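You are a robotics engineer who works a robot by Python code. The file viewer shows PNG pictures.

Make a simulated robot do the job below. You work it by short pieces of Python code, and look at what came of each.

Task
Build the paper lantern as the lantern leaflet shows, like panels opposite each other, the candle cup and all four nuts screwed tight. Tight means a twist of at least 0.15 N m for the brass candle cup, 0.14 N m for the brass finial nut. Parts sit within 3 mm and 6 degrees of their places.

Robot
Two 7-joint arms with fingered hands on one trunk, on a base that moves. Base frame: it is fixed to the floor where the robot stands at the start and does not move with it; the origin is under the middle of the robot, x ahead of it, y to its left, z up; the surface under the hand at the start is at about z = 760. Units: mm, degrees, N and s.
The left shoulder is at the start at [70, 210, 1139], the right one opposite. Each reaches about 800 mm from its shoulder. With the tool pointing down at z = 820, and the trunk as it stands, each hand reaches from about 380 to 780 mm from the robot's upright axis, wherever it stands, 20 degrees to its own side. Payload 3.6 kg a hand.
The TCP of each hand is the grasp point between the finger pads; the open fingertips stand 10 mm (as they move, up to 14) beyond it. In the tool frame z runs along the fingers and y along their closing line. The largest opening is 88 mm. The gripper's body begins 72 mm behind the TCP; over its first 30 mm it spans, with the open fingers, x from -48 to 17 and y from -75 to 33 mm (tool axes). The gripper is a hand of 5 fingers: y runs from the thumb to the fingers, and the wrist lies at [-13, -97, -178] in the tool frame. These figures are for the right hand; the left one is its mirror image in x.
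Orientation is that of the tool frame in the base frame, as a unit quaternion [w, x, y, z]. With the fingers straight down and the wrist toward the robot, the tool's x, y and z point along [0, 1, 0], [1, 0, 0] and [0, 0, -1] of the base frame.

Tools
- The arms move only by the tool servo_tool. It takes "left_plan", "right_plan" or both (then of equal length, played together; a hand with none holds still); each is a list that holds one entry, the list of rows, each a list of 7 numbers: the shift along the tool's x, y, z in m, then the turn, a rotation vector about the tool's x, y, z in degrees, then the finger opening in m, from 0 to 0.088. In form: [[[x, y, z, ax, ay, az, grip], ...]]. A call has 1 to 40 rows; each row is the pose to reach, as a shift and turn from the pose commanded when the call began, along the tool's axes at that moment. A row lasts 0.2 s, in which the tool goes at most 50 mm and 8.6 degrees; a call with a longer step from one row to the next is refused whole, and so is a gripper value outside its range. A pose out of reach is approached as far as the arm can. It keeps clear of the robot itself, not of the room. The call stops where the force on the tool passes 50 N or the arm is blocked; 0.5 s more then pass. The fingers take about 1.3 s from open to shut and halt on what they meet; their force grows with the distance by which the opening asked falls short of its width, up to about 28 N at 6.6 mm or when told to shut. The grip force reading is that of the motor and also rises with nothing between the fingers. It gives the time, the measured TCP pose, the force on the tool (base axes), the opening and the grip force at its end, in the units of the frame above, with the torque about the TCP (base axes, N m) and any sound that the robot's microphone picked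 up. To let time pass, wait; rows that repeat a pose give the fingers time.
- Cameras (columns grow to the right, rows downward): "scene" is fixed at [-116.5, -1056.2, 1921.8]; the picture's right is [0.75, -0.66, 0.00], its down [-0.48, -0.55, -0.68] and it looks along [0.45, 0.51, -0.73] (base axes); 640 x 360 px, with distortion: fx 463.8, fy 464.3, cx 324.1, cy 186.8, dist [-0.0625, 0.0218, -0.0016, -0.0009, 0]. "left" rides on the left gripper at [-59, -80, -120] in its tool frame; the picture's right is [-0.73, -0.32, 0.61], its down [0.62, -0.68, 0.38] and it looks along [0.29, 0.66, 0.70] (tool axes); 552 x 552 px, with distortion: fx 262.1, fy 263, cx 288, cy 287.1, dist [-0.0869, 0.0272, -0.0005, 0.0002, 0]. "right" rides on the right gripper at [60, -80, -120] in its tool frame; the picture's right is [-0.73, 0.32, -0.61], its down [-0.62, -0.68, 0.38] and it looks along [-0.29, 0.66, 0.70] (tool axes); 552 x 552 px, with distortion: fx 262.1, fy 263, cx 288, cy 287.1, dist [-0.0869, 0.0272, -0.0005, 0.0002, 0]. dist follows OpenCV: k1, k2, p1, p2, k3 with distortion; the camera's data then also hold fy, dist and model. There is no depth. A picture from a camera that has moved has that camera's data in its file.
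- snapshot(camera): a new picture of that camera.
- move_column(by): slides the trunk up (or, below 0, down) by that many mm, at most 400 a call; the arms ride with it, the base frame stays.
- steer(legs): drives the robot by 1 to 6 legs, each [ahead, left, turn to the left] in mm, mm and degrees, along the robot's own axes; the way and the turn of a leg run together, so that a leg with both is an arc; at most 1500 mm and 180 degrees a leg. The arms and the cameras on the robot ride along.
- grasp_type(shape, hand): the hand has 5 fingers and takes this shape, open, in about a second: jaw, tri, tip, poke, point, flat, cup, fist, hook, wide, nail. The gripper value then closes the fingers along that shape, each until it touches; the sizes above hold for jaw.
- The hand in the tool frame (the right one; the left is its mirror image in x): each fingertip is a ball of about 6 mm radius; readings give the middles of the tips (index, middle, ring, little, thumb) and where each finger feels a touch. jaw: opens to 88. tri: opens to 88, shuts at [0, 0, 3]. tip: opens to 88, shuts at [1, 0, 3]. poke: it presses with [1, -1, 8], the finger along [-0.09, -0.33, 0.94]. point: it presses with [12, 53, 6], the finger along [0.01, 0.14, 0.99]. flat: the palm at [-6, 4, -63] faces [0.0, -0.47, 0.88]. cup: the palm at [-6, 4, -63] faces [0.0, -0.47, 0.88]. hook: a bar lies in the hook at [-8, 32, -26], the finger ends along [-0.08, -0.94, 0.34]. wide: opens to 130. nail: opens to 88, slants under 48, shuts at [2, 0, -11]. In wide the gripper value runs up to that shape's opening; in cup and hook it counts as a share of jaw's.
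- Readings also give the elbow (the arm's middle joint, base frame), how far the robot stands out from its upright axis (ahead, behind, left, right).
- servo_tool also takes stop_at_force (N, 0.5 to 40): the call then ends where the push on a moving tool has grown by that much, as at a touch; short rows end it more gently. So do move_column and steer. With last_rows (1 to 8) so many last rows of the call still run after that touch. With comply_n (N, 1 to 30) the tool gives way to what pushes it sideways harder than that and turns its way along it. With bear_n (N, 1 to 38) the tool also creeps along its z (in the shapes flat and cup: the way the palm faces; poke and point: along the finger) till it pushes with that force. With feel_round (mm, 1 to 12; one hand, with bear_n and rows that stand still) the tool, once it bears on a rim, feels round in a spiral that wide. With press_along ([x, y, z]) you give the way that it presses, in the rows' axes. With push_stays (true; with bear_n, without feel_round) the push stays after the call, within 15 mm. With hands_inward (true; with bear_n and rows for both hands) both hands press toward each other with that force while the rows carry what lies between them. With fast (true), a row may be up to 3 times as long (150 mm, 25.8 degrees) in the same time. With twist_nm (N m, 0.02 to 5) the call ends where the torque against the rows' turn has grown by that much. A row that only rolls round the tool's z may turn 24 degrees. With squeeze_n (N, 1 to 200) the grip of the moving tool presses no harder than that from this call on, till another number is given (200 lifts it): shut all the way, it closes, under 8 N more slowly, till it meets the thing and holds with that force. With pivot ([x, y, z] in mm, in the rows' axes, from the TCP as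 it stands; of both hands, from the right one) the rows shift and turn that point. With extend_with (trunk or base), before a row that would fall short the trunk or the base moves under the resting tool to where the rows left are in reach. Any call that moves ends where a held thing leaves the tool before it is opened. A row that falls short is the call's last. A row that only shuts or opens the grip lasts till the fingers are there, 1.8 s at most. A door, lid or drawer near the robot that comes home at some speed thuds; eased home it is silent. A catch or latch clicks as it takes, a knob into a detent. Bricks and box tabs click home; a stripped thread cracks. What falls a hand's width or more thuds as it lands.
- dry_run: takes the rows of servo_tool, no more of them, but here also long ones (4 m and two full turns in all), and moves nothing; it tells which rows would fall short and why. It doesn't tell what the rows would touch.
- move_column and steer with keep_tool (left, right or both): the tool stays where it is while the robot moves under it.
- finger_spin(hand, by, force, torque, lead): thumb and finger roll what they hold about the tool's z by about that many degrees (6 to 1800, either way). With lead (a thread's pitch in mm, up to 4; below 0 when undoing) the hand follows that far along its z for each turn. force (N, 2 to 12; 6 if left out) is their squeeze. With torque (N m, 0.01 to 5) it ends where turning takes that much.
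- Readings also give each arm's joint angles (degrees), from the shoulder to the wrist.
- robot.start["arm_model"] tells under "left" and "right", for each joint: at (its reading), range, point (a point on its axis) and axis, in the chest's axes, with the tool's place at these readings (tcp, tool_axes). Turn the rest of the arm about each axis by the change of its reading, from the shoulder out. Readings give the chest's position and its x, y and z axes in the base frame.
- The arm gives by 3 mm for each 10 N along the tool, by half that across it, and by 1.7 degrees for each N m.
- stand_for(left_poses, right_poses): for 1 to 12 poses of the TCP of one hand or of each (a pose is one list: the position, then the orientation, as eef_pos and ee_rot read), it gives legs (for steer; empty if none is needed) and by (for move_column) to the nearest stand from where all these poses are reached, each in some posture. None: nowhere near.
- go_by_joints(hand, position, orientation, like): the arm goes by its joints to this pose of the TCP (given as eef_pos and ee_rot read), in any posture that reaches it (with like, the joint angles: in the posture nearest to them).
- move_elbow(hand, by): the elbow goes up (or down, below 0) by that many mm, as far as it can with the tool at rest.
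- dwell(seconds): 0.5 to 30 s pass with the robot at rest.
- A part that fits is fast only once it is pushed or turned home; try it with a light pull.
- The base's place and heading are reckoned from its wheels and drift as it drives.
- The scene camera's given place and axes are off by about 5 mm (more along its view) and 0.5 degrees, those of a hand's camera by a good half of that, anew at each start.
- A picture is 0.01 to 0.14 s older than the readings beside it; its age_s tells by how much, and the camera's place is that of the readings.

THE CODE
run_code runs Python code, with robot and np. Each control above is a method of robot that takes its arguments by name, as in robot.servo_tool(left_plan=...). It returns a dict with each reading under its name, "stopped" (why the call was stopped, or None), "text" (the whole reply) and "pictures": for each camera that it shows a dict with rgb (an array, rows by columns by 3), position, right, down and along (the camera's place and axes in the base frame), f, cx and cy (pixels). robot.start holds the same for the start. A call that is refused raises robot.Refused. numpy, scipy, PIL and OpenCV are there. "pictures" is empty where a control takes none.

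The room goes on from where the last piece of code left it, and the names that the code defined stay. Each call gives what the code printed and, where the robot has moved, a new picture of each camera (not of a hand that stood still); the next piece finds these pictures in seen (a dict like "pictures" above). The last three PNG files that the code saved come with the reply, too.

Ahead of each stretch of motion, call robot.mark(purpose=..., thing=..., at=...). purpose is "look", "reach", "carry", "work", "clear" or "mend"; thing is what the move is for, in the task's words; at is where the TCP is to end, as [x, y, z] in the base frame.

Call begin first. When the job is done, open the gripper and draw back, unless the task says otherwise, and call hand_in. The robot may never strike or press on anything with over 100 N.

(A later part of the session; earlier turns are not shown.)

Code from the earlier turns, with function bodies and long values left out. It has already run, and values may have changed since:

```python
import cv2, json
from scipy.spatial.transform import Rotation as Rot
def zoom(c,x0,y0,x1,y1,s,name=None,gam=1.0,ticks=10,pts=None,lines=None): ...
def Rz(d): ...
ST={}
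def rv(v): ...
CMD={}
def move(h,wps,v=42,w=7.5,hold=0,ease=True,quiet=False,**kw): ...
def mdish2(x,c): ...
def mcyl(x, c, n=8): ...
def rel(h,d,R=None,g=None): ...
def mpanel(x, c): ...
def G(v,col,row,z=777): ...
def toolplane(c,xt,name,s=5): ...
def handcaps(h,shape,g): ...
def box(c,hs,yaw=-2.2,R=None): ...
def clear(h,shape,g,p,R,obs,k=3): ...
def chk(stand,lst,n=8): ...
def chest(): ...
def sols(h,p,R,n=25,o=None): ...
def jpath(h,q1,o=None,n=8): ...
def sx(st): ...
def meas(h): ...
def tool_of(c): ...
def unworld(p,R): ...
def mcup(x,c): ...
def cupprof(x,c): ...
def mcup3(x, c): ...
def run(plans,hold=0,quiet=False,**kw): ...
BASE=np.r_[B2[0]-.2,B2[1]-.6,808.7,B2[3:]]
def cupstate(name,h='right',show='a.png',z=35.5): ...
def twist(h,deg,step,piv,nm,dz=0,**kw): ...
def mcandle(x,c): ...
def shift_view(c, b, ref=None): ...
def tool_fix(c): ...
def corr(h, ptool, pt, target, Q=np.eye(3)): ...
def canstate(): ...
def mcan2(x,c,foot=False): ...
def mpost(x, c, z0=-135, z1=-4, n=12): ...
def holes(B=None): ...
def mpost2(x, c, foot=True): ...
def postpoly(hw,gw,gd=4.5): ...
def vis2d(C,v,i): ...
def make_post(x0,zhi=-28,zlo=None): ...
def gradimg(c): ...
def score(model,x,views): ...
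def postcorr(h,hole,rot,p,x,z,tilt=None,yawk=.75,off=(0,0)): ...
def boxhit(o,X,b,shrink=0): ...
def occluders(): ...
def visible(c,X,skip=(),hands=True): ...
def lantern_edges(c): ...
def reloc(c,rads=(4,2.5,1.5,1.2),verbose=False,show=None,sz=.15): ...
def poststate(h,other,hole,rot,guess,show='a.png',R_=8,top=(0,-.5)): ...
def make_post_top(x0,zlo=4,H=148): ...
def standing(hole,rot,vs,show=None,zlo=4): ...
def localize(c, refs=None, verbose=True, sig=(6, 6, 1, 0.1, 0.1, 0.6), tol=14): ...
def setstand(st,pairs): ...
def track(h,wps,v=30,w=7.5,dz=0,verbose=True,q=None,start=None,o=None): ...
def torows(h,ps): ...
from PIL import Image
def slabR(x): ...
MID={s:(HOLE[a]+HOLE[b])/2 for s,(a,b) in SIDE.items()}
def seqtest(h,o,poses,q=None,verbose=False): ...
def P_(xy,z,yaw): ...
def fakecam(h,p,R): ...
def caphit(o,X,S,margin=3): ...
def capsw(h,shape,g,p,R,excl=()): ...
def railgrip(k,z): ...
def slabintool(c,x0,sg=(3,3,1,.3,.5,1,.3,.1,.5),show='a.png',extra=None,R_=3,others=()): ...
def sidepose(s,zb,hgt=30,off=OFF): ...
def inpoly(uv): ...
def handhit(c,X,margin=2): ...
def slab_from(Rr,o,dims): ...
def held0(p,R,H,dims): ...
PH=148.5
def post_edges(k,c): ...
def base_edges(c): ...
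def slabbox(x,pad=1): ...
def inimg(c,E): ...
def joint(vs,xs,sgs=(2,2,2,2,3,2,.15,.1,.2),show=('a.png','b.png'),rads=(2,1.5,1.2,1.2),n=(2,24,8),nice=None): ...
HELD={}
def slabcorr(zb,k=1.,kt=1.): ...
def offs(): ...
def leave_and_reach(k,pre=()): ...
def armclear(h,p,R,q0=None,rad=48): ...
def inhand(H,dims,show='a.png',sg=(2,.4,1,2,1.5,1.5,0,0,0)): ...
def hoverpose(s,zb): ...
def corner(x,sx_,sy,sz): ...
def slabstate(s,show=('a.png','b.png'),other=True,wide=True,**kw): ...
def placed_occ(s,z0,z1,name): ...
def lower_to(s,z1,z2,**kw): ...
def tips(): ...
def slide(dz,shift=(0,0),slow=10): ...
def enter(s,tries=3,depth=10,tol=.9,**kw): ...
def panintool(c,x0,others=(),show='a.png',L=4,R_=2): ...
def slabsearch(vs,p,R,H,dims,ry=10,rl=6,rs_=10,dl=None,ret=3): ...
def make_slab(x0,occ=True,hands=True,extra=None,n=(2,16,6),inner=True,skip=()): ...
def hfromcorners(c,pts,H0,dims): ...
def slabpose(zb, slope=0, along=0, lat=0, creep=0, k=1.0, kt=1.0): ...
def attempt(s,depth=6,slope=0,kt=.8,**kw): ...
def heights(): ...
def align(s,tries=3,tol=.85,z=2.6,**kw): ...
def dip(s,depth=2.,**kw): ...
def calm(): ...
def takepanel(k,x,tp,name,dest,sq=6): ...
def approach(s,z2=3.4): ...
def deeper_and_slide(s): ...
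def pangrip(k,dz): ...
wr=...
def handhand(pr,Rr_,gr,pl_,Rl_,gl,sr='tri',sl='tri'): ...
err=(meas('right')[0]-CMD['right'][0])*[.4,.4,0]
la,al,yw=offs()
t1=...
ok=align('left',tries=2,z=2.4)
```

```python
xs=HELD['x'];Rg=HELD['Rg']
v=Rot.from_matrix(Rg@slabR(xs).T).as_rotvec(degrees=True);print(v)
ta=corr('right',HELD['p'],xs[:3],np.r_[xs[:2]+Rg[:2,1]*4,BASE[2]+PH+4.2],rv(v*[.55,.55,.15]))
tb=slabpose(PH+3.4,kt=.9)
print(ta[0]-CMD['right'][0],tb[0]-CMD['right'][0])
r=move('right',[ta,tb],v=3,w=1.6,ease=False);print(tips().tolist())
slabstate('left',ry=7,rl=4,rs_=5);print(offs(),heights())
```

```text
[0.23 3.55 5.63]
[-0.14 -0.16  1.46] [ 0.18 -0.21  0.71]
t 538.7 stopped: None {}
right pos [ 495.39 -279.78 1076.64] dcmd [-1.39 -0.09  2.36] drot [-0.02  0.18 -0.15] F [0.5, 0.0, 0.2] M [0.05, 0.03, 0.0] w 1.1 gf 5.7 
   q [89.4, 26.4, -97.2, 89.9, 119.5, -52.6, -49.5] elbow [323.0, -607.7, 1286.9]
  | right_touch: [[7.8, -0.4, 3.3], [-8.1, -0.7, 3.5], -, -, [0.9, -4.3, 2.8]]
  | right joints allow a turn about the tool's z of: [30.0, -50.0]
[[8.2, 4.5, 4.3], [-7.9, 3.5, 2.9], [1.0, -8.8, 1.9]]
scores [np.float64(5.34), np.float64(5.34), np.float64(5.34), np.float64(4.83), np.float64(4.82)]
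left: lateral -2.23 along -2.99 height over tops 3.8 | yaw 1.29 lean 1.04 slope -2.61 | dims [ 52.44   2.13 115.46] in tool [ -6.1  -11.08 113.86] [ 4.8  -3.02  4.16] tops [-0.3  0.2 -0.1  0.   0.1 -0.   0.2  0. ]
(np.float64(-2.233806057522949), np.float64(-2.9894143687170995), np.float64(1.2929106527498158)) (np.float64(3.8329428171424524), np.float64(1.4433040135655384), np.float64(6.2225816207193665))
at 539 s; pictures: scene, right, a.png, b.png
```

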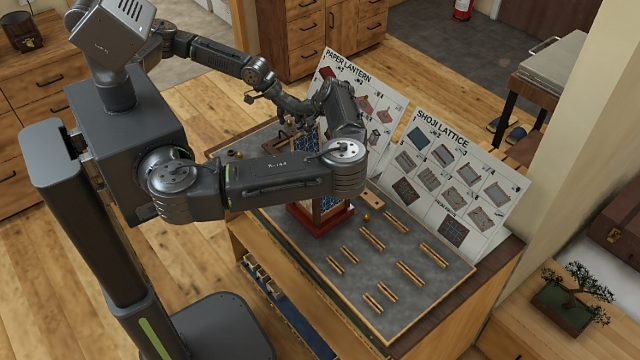

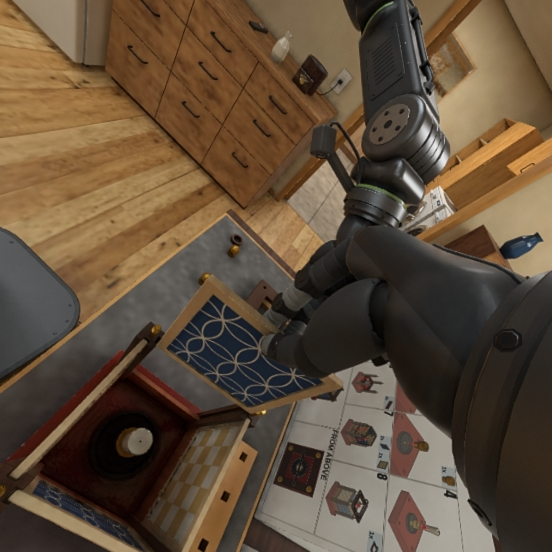

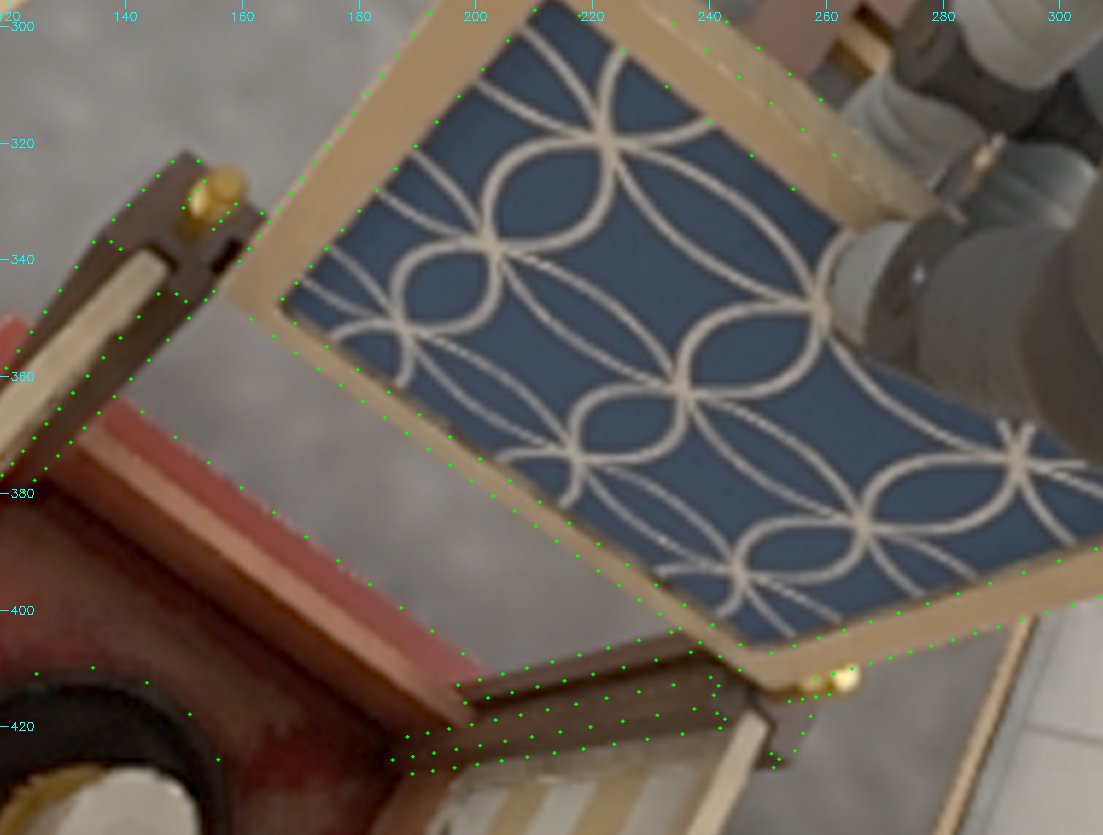

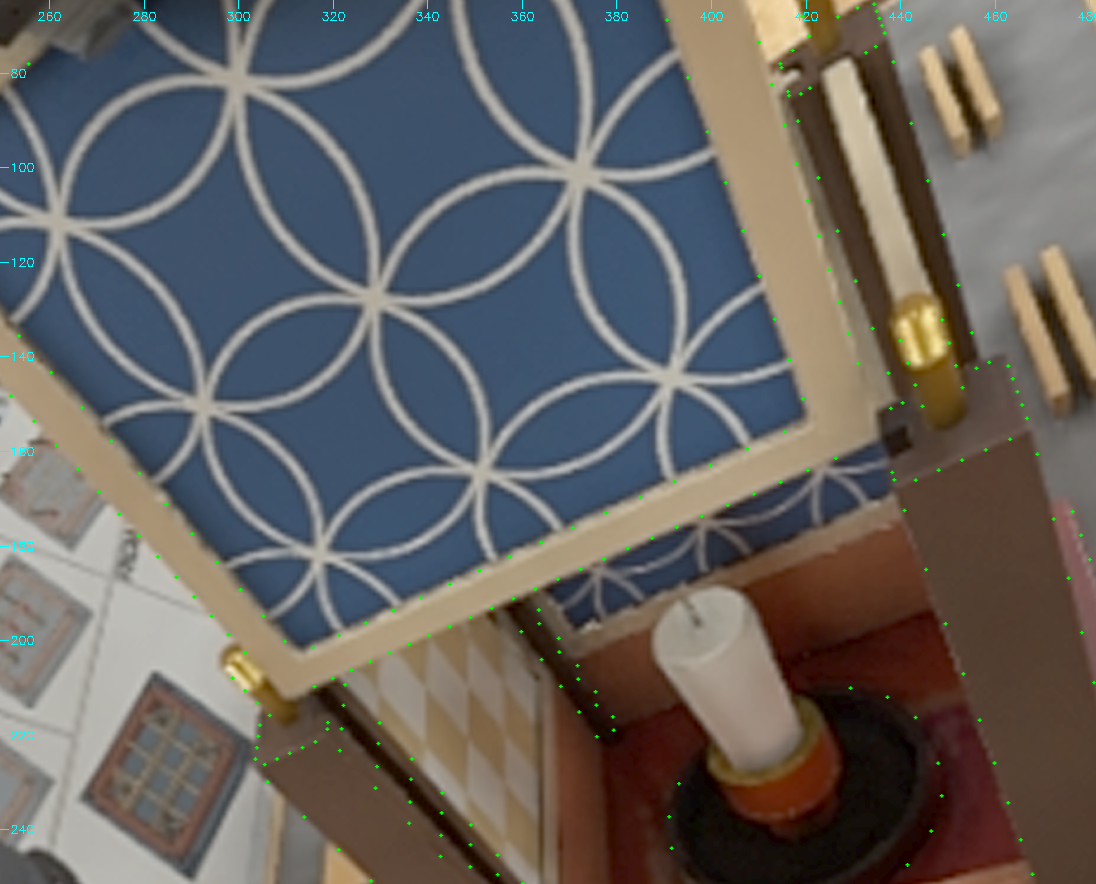

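```python
ok=align('left',tries=2,z=3.0);print(ok,offs(),heights())
if ok: dip('left');print(offs(),heights(),calm())
```

```text
t 539.5 [[6.8, 4.2, 2.7], [-7.9, 3.5, 2.9], [0.2, -9.0, 2.1]] [ 0.03 -1.84  0.72]
scores [np.float64(5.36), np.float64(5.34), np.float64(5.33), np.float64(5.31), np.float64(4.66)]
left: lateral 2.65 along 3.27 height over tops 3.1 | yaw 1.80 lean -1.33 slope 2.31 | dims [ 52.41   2.17 115.44] in tool [ -0.85  -8.1  113.09] [3.13 0.02 2.64] tops [-0.5  0.4 -0.1  0.4  0.3 -0.3  0.1 -0.1]
t 540.4 [[6.8, 4.2, 2.7], [-7.9, 3.5, 2.9], [0.2, -9.0, 2.1]] [0.06 0.18 1.36]
scores [np.float64(5.38), np.float64(5.38), np.float64(5.37), np.float64(5.35), np.float64(5.31)]
left: lateral -0.62 along 2.08 height over tops 2.9 | yaw -0.05 lean -0.27 slope 1.32 | dims [ 52.46   2.14 115.5 ] in tool [ -0.15  -7.41 113.53] [2.9  0.37 2.72] tops [-0.3  0.3 -0.1  0.   0.1 -0.1  0.2 -0. ]
False (np.float64(-0.6243120660569421), np.float64(2.0829160157163633), np.float64(-0.049735735550083295)) (np.float64(2.8899721031315266), np.float64(1.6799477997453802), np.float64(4.099996406517673))
at 540 s; pictures: scene, right, a.png, b.png
```

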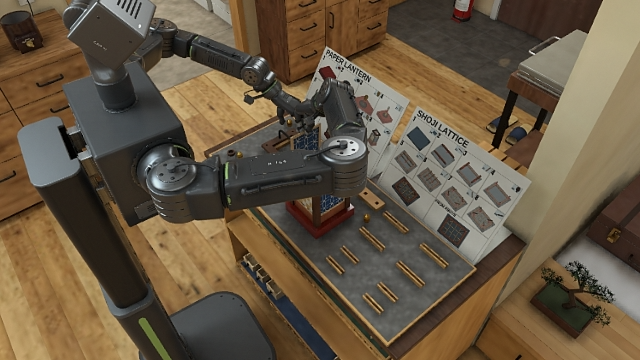

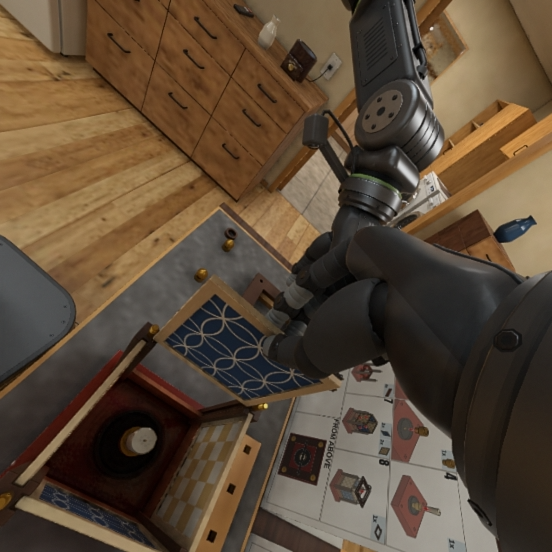

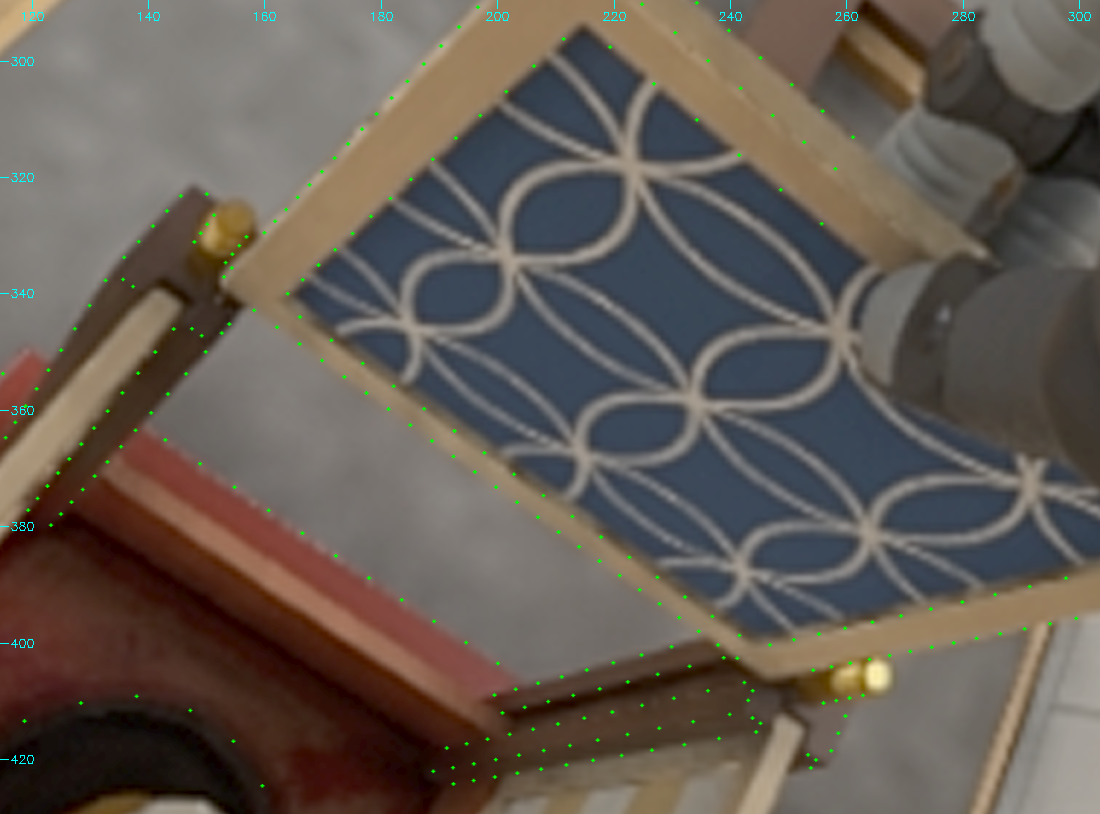

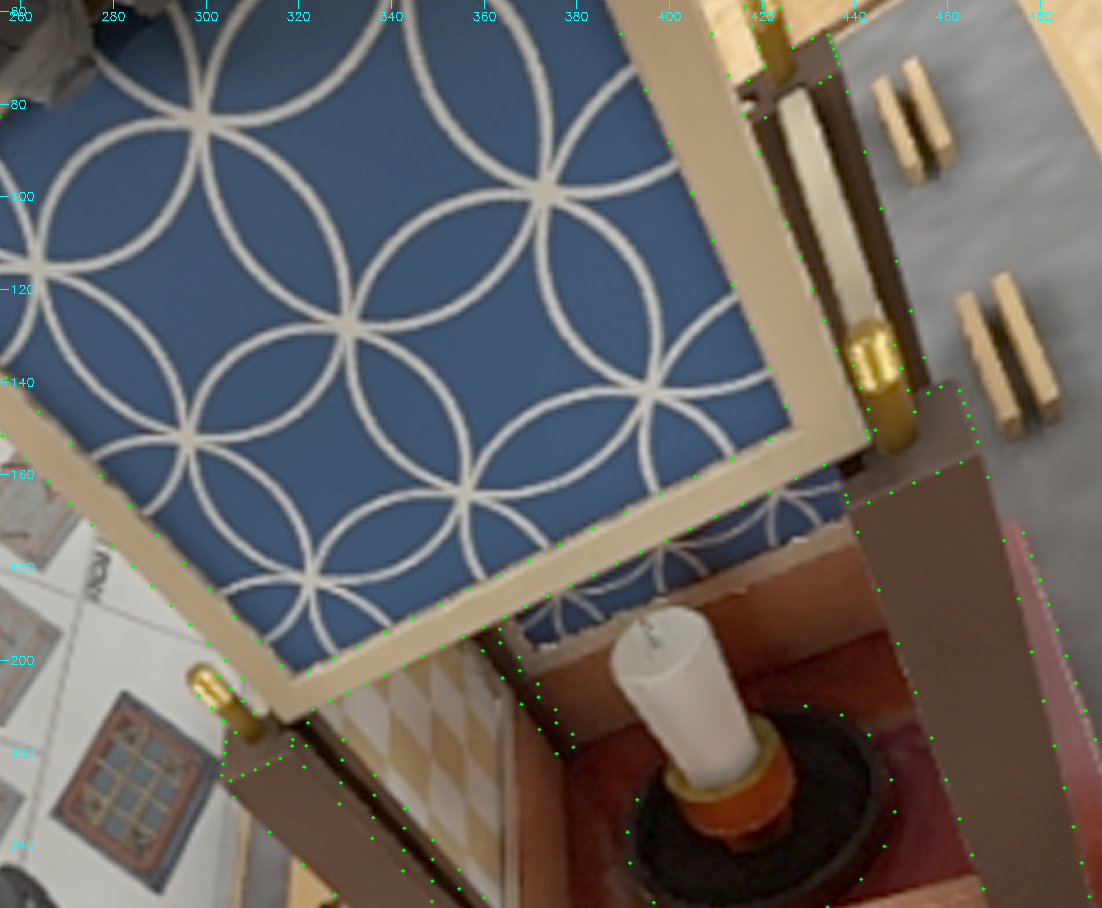

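```python
t=slabpose(PH+2.3,kt=.7);p0,R0c=CMD['right'];print(t[0]-p0)
r=move('right',[t],v=3.5,w=2,ease=False,quiet=True);print(tips().tolist(),meas('right')[0]-CMD['right'][0])
slabstate('left',ry=5,rl=3,rs_=4)
la,al,yw=offs();h,lo,hi=heights();print(offs(),heights())
if abs(la)+abs(yw)*.9<1.1 and abs(al)<1.2 and hi<4.6: dip('left');print(offs(),heights(),calm())
```

```text
[ 0.29  0.98 -0.58]
[[6.8, 4.2, 2.7], [-8.2, 3.9, 3.1], [0.2, -9.0, 2.1]] [-2.12 -1.21  2.24]
scores [np.float64(5.35), np.float64(5.35), np.float64(5.33), np.float64(5.27), np.float64(4.95)]
left: lateral -0.08 along 0.29 height over tops 3.2 | yaw -0.04 lean 0.00 slope 0.27 | dims [ 52.43   2.12 115.53] in tool [ -0.07  -7.44 113.53] [2.9  0.45 2.67] tops [-0.2  0.3 -0.2  0.1  0.1 -0.2  0.2 -0. ]
(np.float64(-0.0789116919415013), np.float64(0.2907022151135691), np.float64(-0.03663582540491156)) (np.float64(3.15865693270905), np.float64(2.909938138233806), np.float64(3.407375727184294))
t 542.0 stopped: None {}
right pos [ 497.99 -279.57 1069.34] dcmd [-0.1  -0.95  1.75] drot [-0.31  0.27 -0.04] F [0.6, 0.1, 1.6] M [0.01, 0.03, -0.01] w 1.7 gf 5.8 
   q [89.5, 26.7, -99.1, 90.9, 117.0, -49.2, -46.1] elbow [319.9, -612.0, 1290.1]
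  | right_touch: [[6.3, -0.6, 3.4], [-6.6, 0.0, 3.1], -, -, [-0.4, -5.0, 2.2]]
  | right joints allow a turn about the tool's z of: [30.0, -50.0]
[[5.5, 3.8, 2.5], [-6.9, 3.9, 3.1], [-0.4, -8.7, 3.1]]
scores [np.float64(5.52), np.float64(5.49), np.float64(5.49), np.float64(5.49), np.float64(5.48)]
left: lateral -3.69 along 7.05 height over tops -2.0 | yaw 1.25 lean 2.05 slope 4.56 | dims [ 52.57   2.14 115.51] in tool [  7.7  -10.71 113.33] [4.83 4.58 0.53] tops [-0.3 -0.3  0.2  0.1  0.5  0.1  0.1  0. ]
(np.float64(-3.692533498063291), np.float64(7.053492771975454), np.float64(1.2451567974832423)) (np.float64(-2.038120385155821), np.float64(-6.201508870911998), np.float64(2.1252681006003558)) False
at 542 s; pictures: scene, right, a.png, b.png
```

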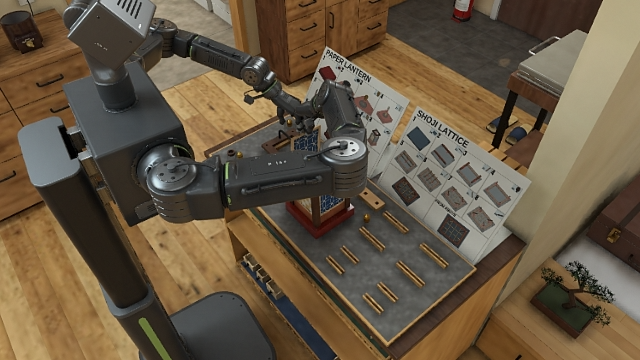

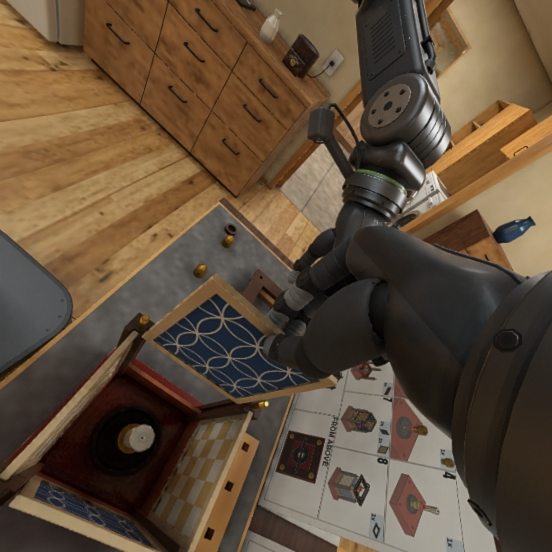

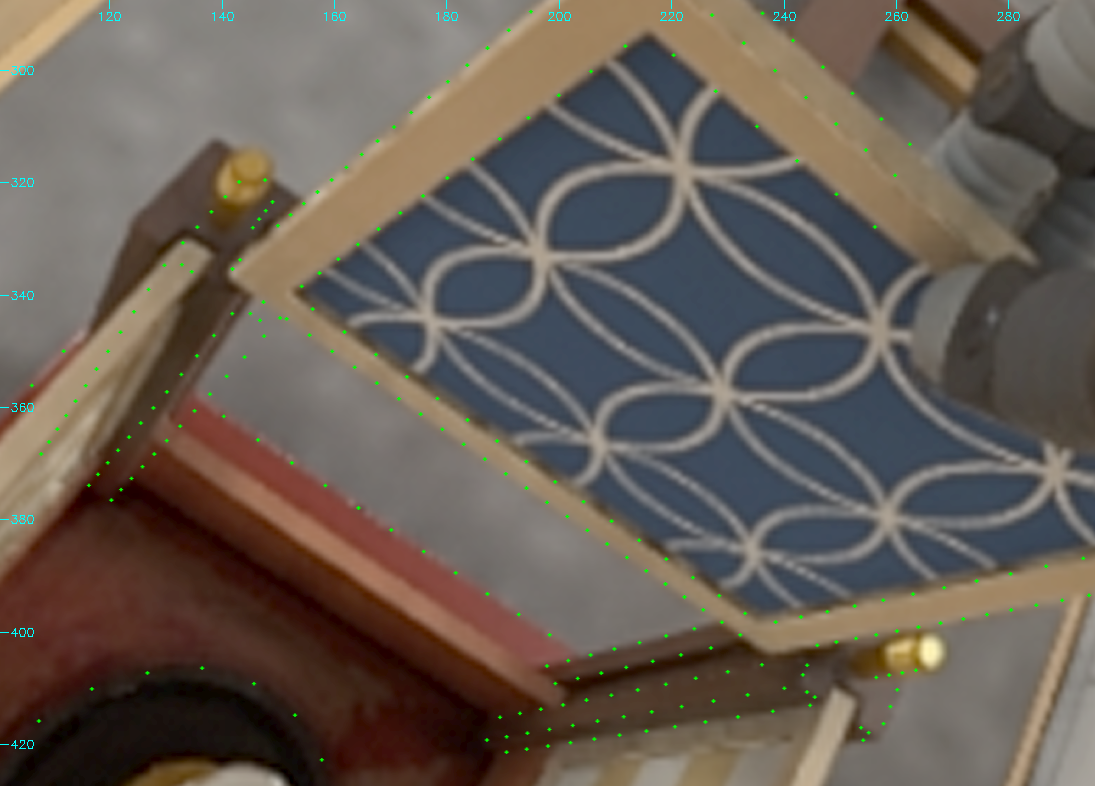

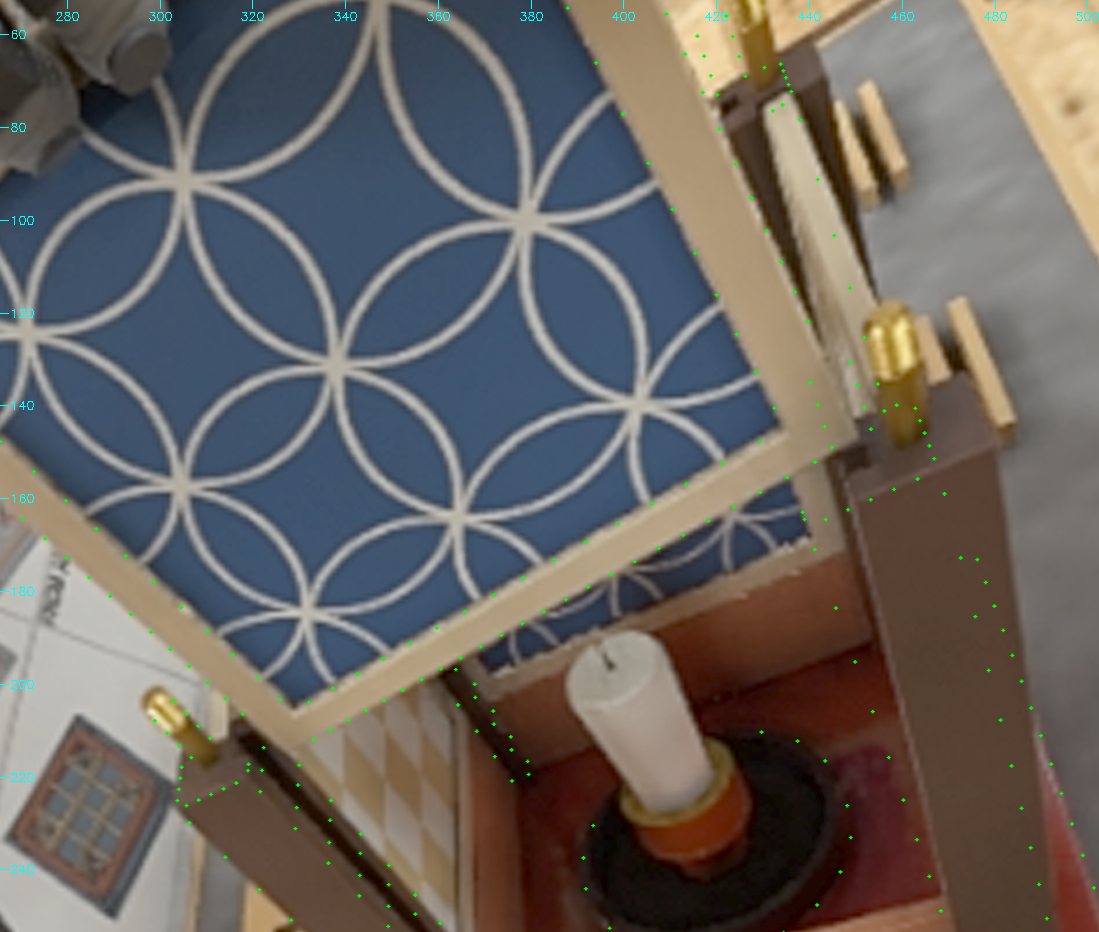

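```python
robot.mark(purpose='mend',thing='blue panel',at=list(map(float,CMD['right'][0]+[0,0,11])))
r=move('right',[rel('right',[1.5,0,5]),rel('right',[2.5,0,11])],v=3,ease=False);print(tips().tolist())
slabstate('left',ry=7,rl=5,rs_=6);print(offs(),heights(),calm())
cR,cL=HELD['vs']
Image.fromarray(np.hstack([zoom(cL,300,20,520,280,3.3,None,1.3,20),cv2.resize(zoom(cR,0,290,280,552,3.3,None,1.5,20),(917,858))])).save('c.png')
```

```text
t 543.1 stopped: None {}
right pos [ 500.59 -279.06 1079.54] dcmd [-0.   -0.44  0.95] drot [-0.31  0.27 -0.04] F [0.5, 0.1, -0.4] M [-0.04, 0.01, 0.01] w 1.9 gf 6.3 
   q [90.2, 26.5, -98.3, 90.6, 117.4, -50.3, -45.8] elbow [320.9, -613.5, 1294.7]
  | right_touch: [[6.4, 0.0, 3.1], [-8.4, 0.5, 3.0], -, -, [-1.2, -5.0, 2.7]]
  | right joints allow a turn about the tool's z of: [30.0, -50.0]
[[5.5, 3.8, 2.5], [-8.7, 3.9, 3.0], [0.4, -9.3, 1.9]]
scores [np.float64(5.32), np.float64(5.31), np.float64(5.3), np.float64(5.28), np.float64(4.87)]
left: lateral -3.40 along -3.31 height over tops 7.0 | yaw 0.28 lean 1.68 slope -0.14 | dims [ 52.42   2.13 115.49] in tool [ -0.71 -10.5  113.67] [4.58 0.02 2.31] tops [-0.3  0.3 -0.1 -0.   0.3 -0.   0.4  0.1]
(np.float64(-3.395267494790596), np.float64(-3.308615146438069), np.float64(0.27925255976627356)) (np.float64(6.99362542390304), np.float64(6.861928988317812), np.float64(7.125321859488269)) True
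at 543 s; pictures: scene, right, a.png, b.png, c.png
```

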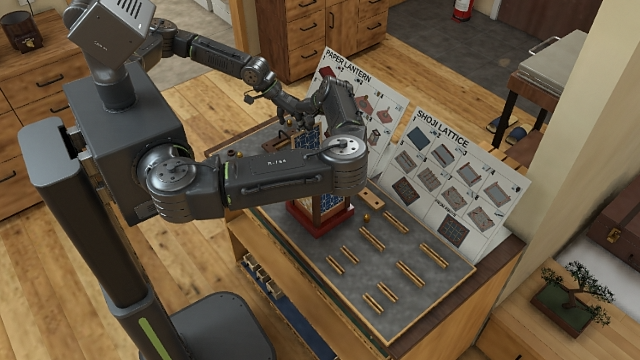

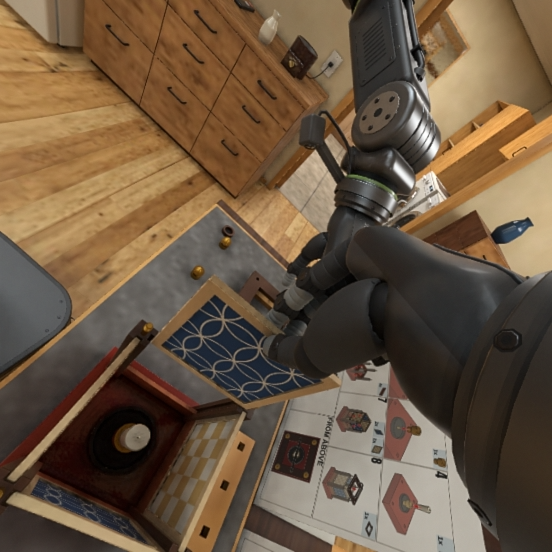

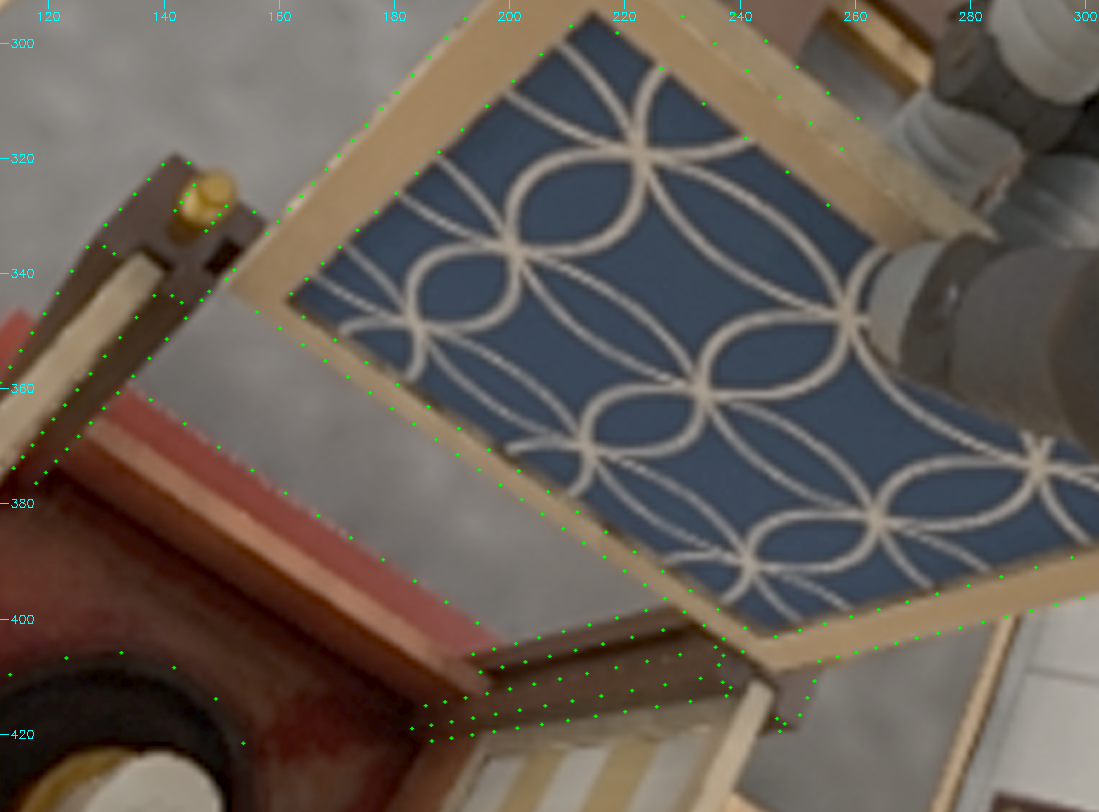

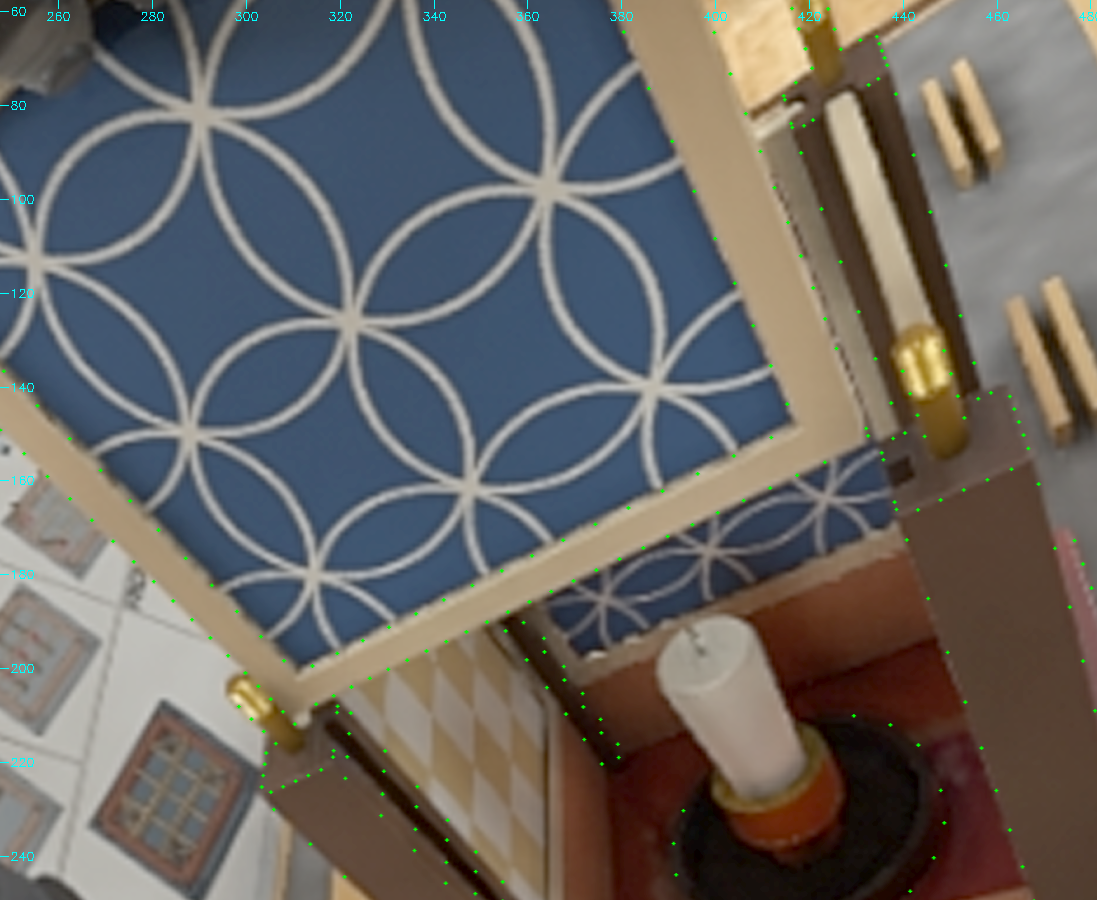

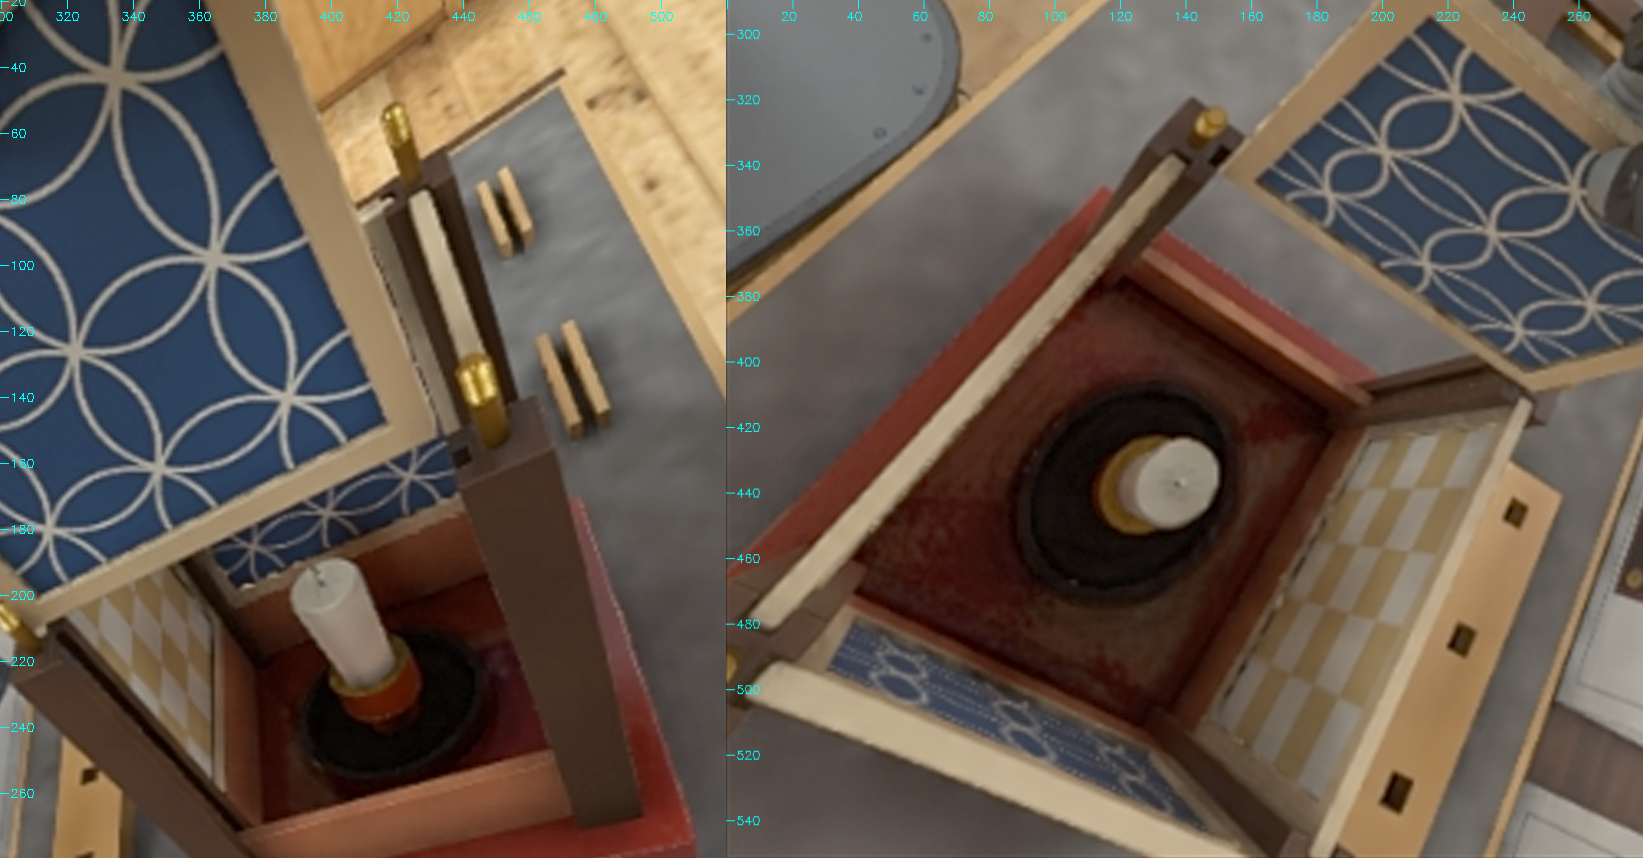

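```python
def stepto(s,h_,k=.9,yawfix=True):
    la,al,yw=offs();h,lo,hi=heights();xs=HELD['x'];Rg=HELD['Rg']
    Q=Rz(-yw*.8) if (yawfix and abs(yw)>.45) else np.eye(3)
    sl=np.degrees(np.arcsin(slabR(xs)[2,1]))
    if abs(sl)>1.3: Q=rv(-Rg[:,0]*sl*.6)@Q
    tgt=xs[:3]-Rg@[la,al,0]*k+[0,0,h_-h]
    t=corr('right',HELD['p'],xs[:3],tgt,Q)
    r=move('right',[t],v=3.5,w=2,ease=False,quiet=True,stop_at_force=2);print('t',ST['time_s'],r['stopped'],tips().tolist(),meas('right')[0]-CMD['right'][0])
    slabstate(s,ry=6,rl=4,rs_=5);return offs(),heights()
robot.mark(purpose='carry',thing='blue panel',at=list(map(float,MID['left']+[0,0,147])))
(la,al,yw),(h,lo,hi)=stepto('left',4.5)
if abs(la)<2.5 and abs(al)<2.5 and abs(yw)<1.5: (la,al,yw),(h,lo,hi)=stepto('left',1.6+(hi-h),k=.8)
print(offs(),heights())
```

```text
t 544.1 None [[5.5, 3.8, 2.5], [-8.7, 3.9, 3.0], [0.4, -9.3, 1.9]] [-1.56 -0.63  1.04]
scores [np.float64(5.3), np.float64(5.28), np.float64(5.28), np.float64(5.26), np.float64(4.94)]
left: lateral 0.69 along -1.72 height over tops 5.6 | yaw 0.26 lean 1.66 slope -0.58 | dims [ 52.39   2.13 115.47] in tool [ -1.81 -10.25 113.97] [ 4.56 -0.39  2.37] tops [-0.2  0.3 -0.1 -0.1  0.2 -0.   0.2  0.1]
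t 545.1 None [[5.5, 3.8, 2.5], [-8.7, 3.9, 3.0], [0.4, -9.3, 1.9]] [-0.36 -0.73  1.22]
scores [np.float64(5.36), np.float64(5.36), np.float64(5.34), np.float64(5.3), np.float64(4.95)]
left: lateral 0.32 along -0.01 height over tops 1.9 | yaw 0.66 lean 1.71 slope -0.25 | dims [ 52.39   2.18 115.43] in tool [ -1.24 -10.34 113.82] [ 4.58 -0.12  1.99] tops [-0.3  0.3 -0.2 -0.1  0.2 -0.   0.1  0.1]
(np.float64(0.3208775087988436), np.float64(-0.009607494156773724), np.float64(0.6575678532605808)) (np.float64(1.8569060114379), np.float64(1.6325476931732938), np.float64(2.081264329702506))
at 545 s; pictures: scene, right, a.png, b.png
```

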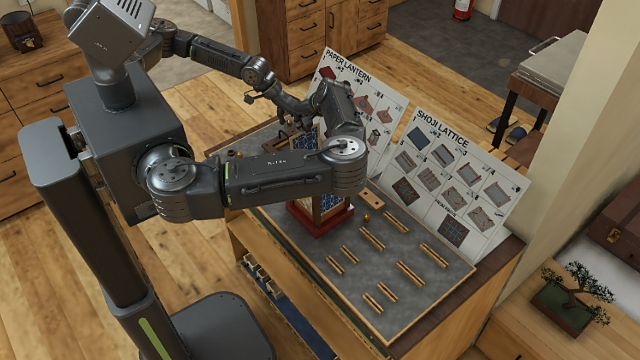

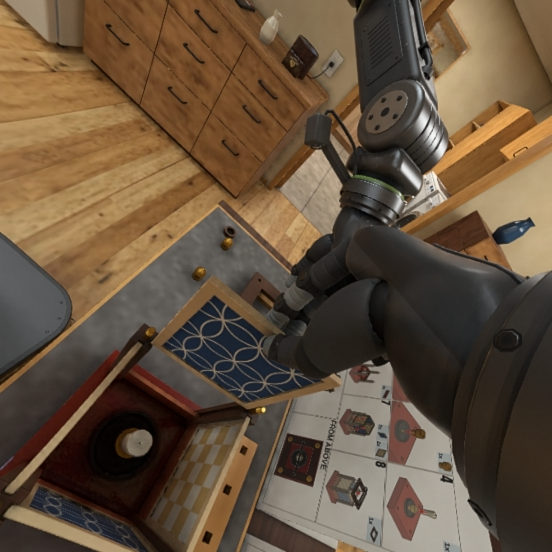

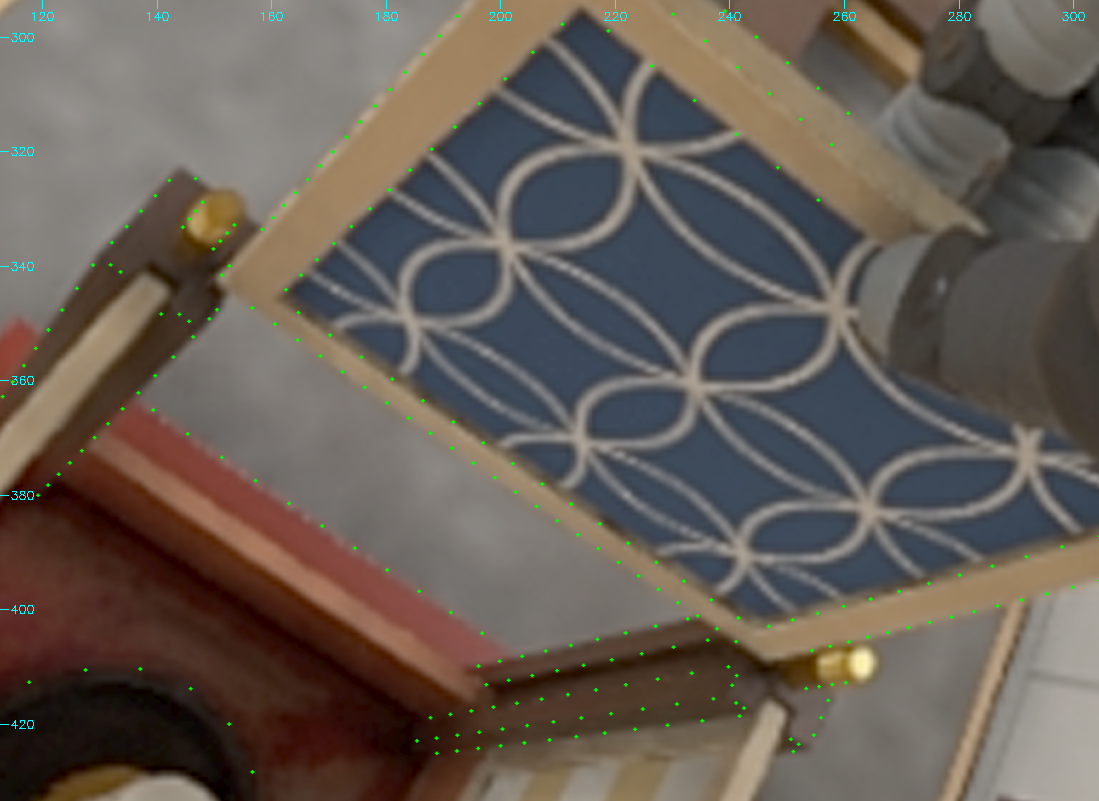

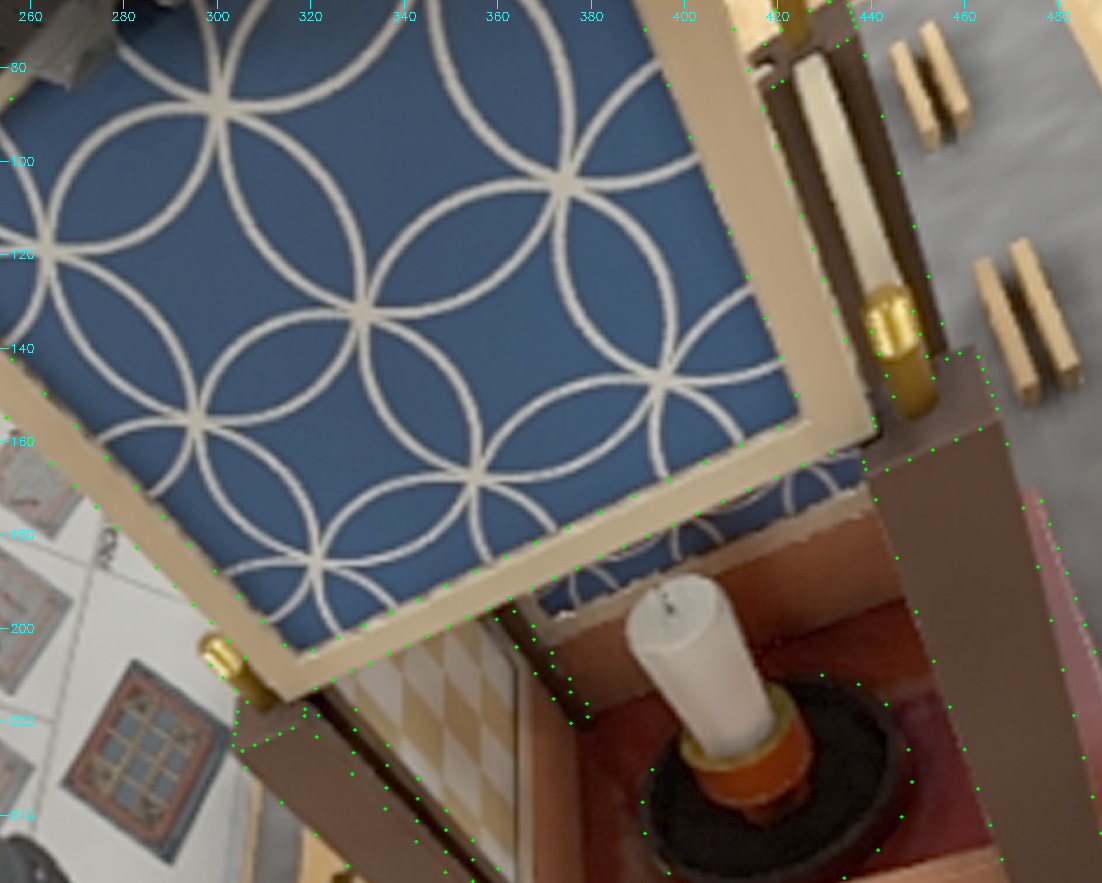

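```python
(la,al,yw),(h,lo,hi)=stepto('left',-1.8,k=.7)
print(offs(),heights(),calm())
```

```text
t 546.1 None [[5.5, 3.8, 2.5], [-8.7, 3.9, 3.0], [0.4, -9.3, 1.9]] [0.31 0.28 0.28]
scores [np.float64(5.36), np.float64(5.36), np.float64(5.34), np.float64(5.32), np.float64(5.31)]
left: lateral 0.01 along -0.68 height over tops -2.2 | yaw -0.03 lean 2.01 slope -0.49 | dims [ 52.45   2.14 115.37] in tool [ -0.95 -11.91 113.24] [ 5.29 -0.17  1.93] tops [-0.2  0.5 -0.2 -0.3  0.3  0.1  0.1  0.1]
(np.float64(0.013824611544882185), np.float64(-0.683559710565319), np.float64(-0.03202970265754367)) (np.float64(-2.224212161121727), np.float64(-2.6712341766074106), np.float64(-1.7771901456360437)) True
at 546 s; pictures: scene, right, a.png, b.png
```

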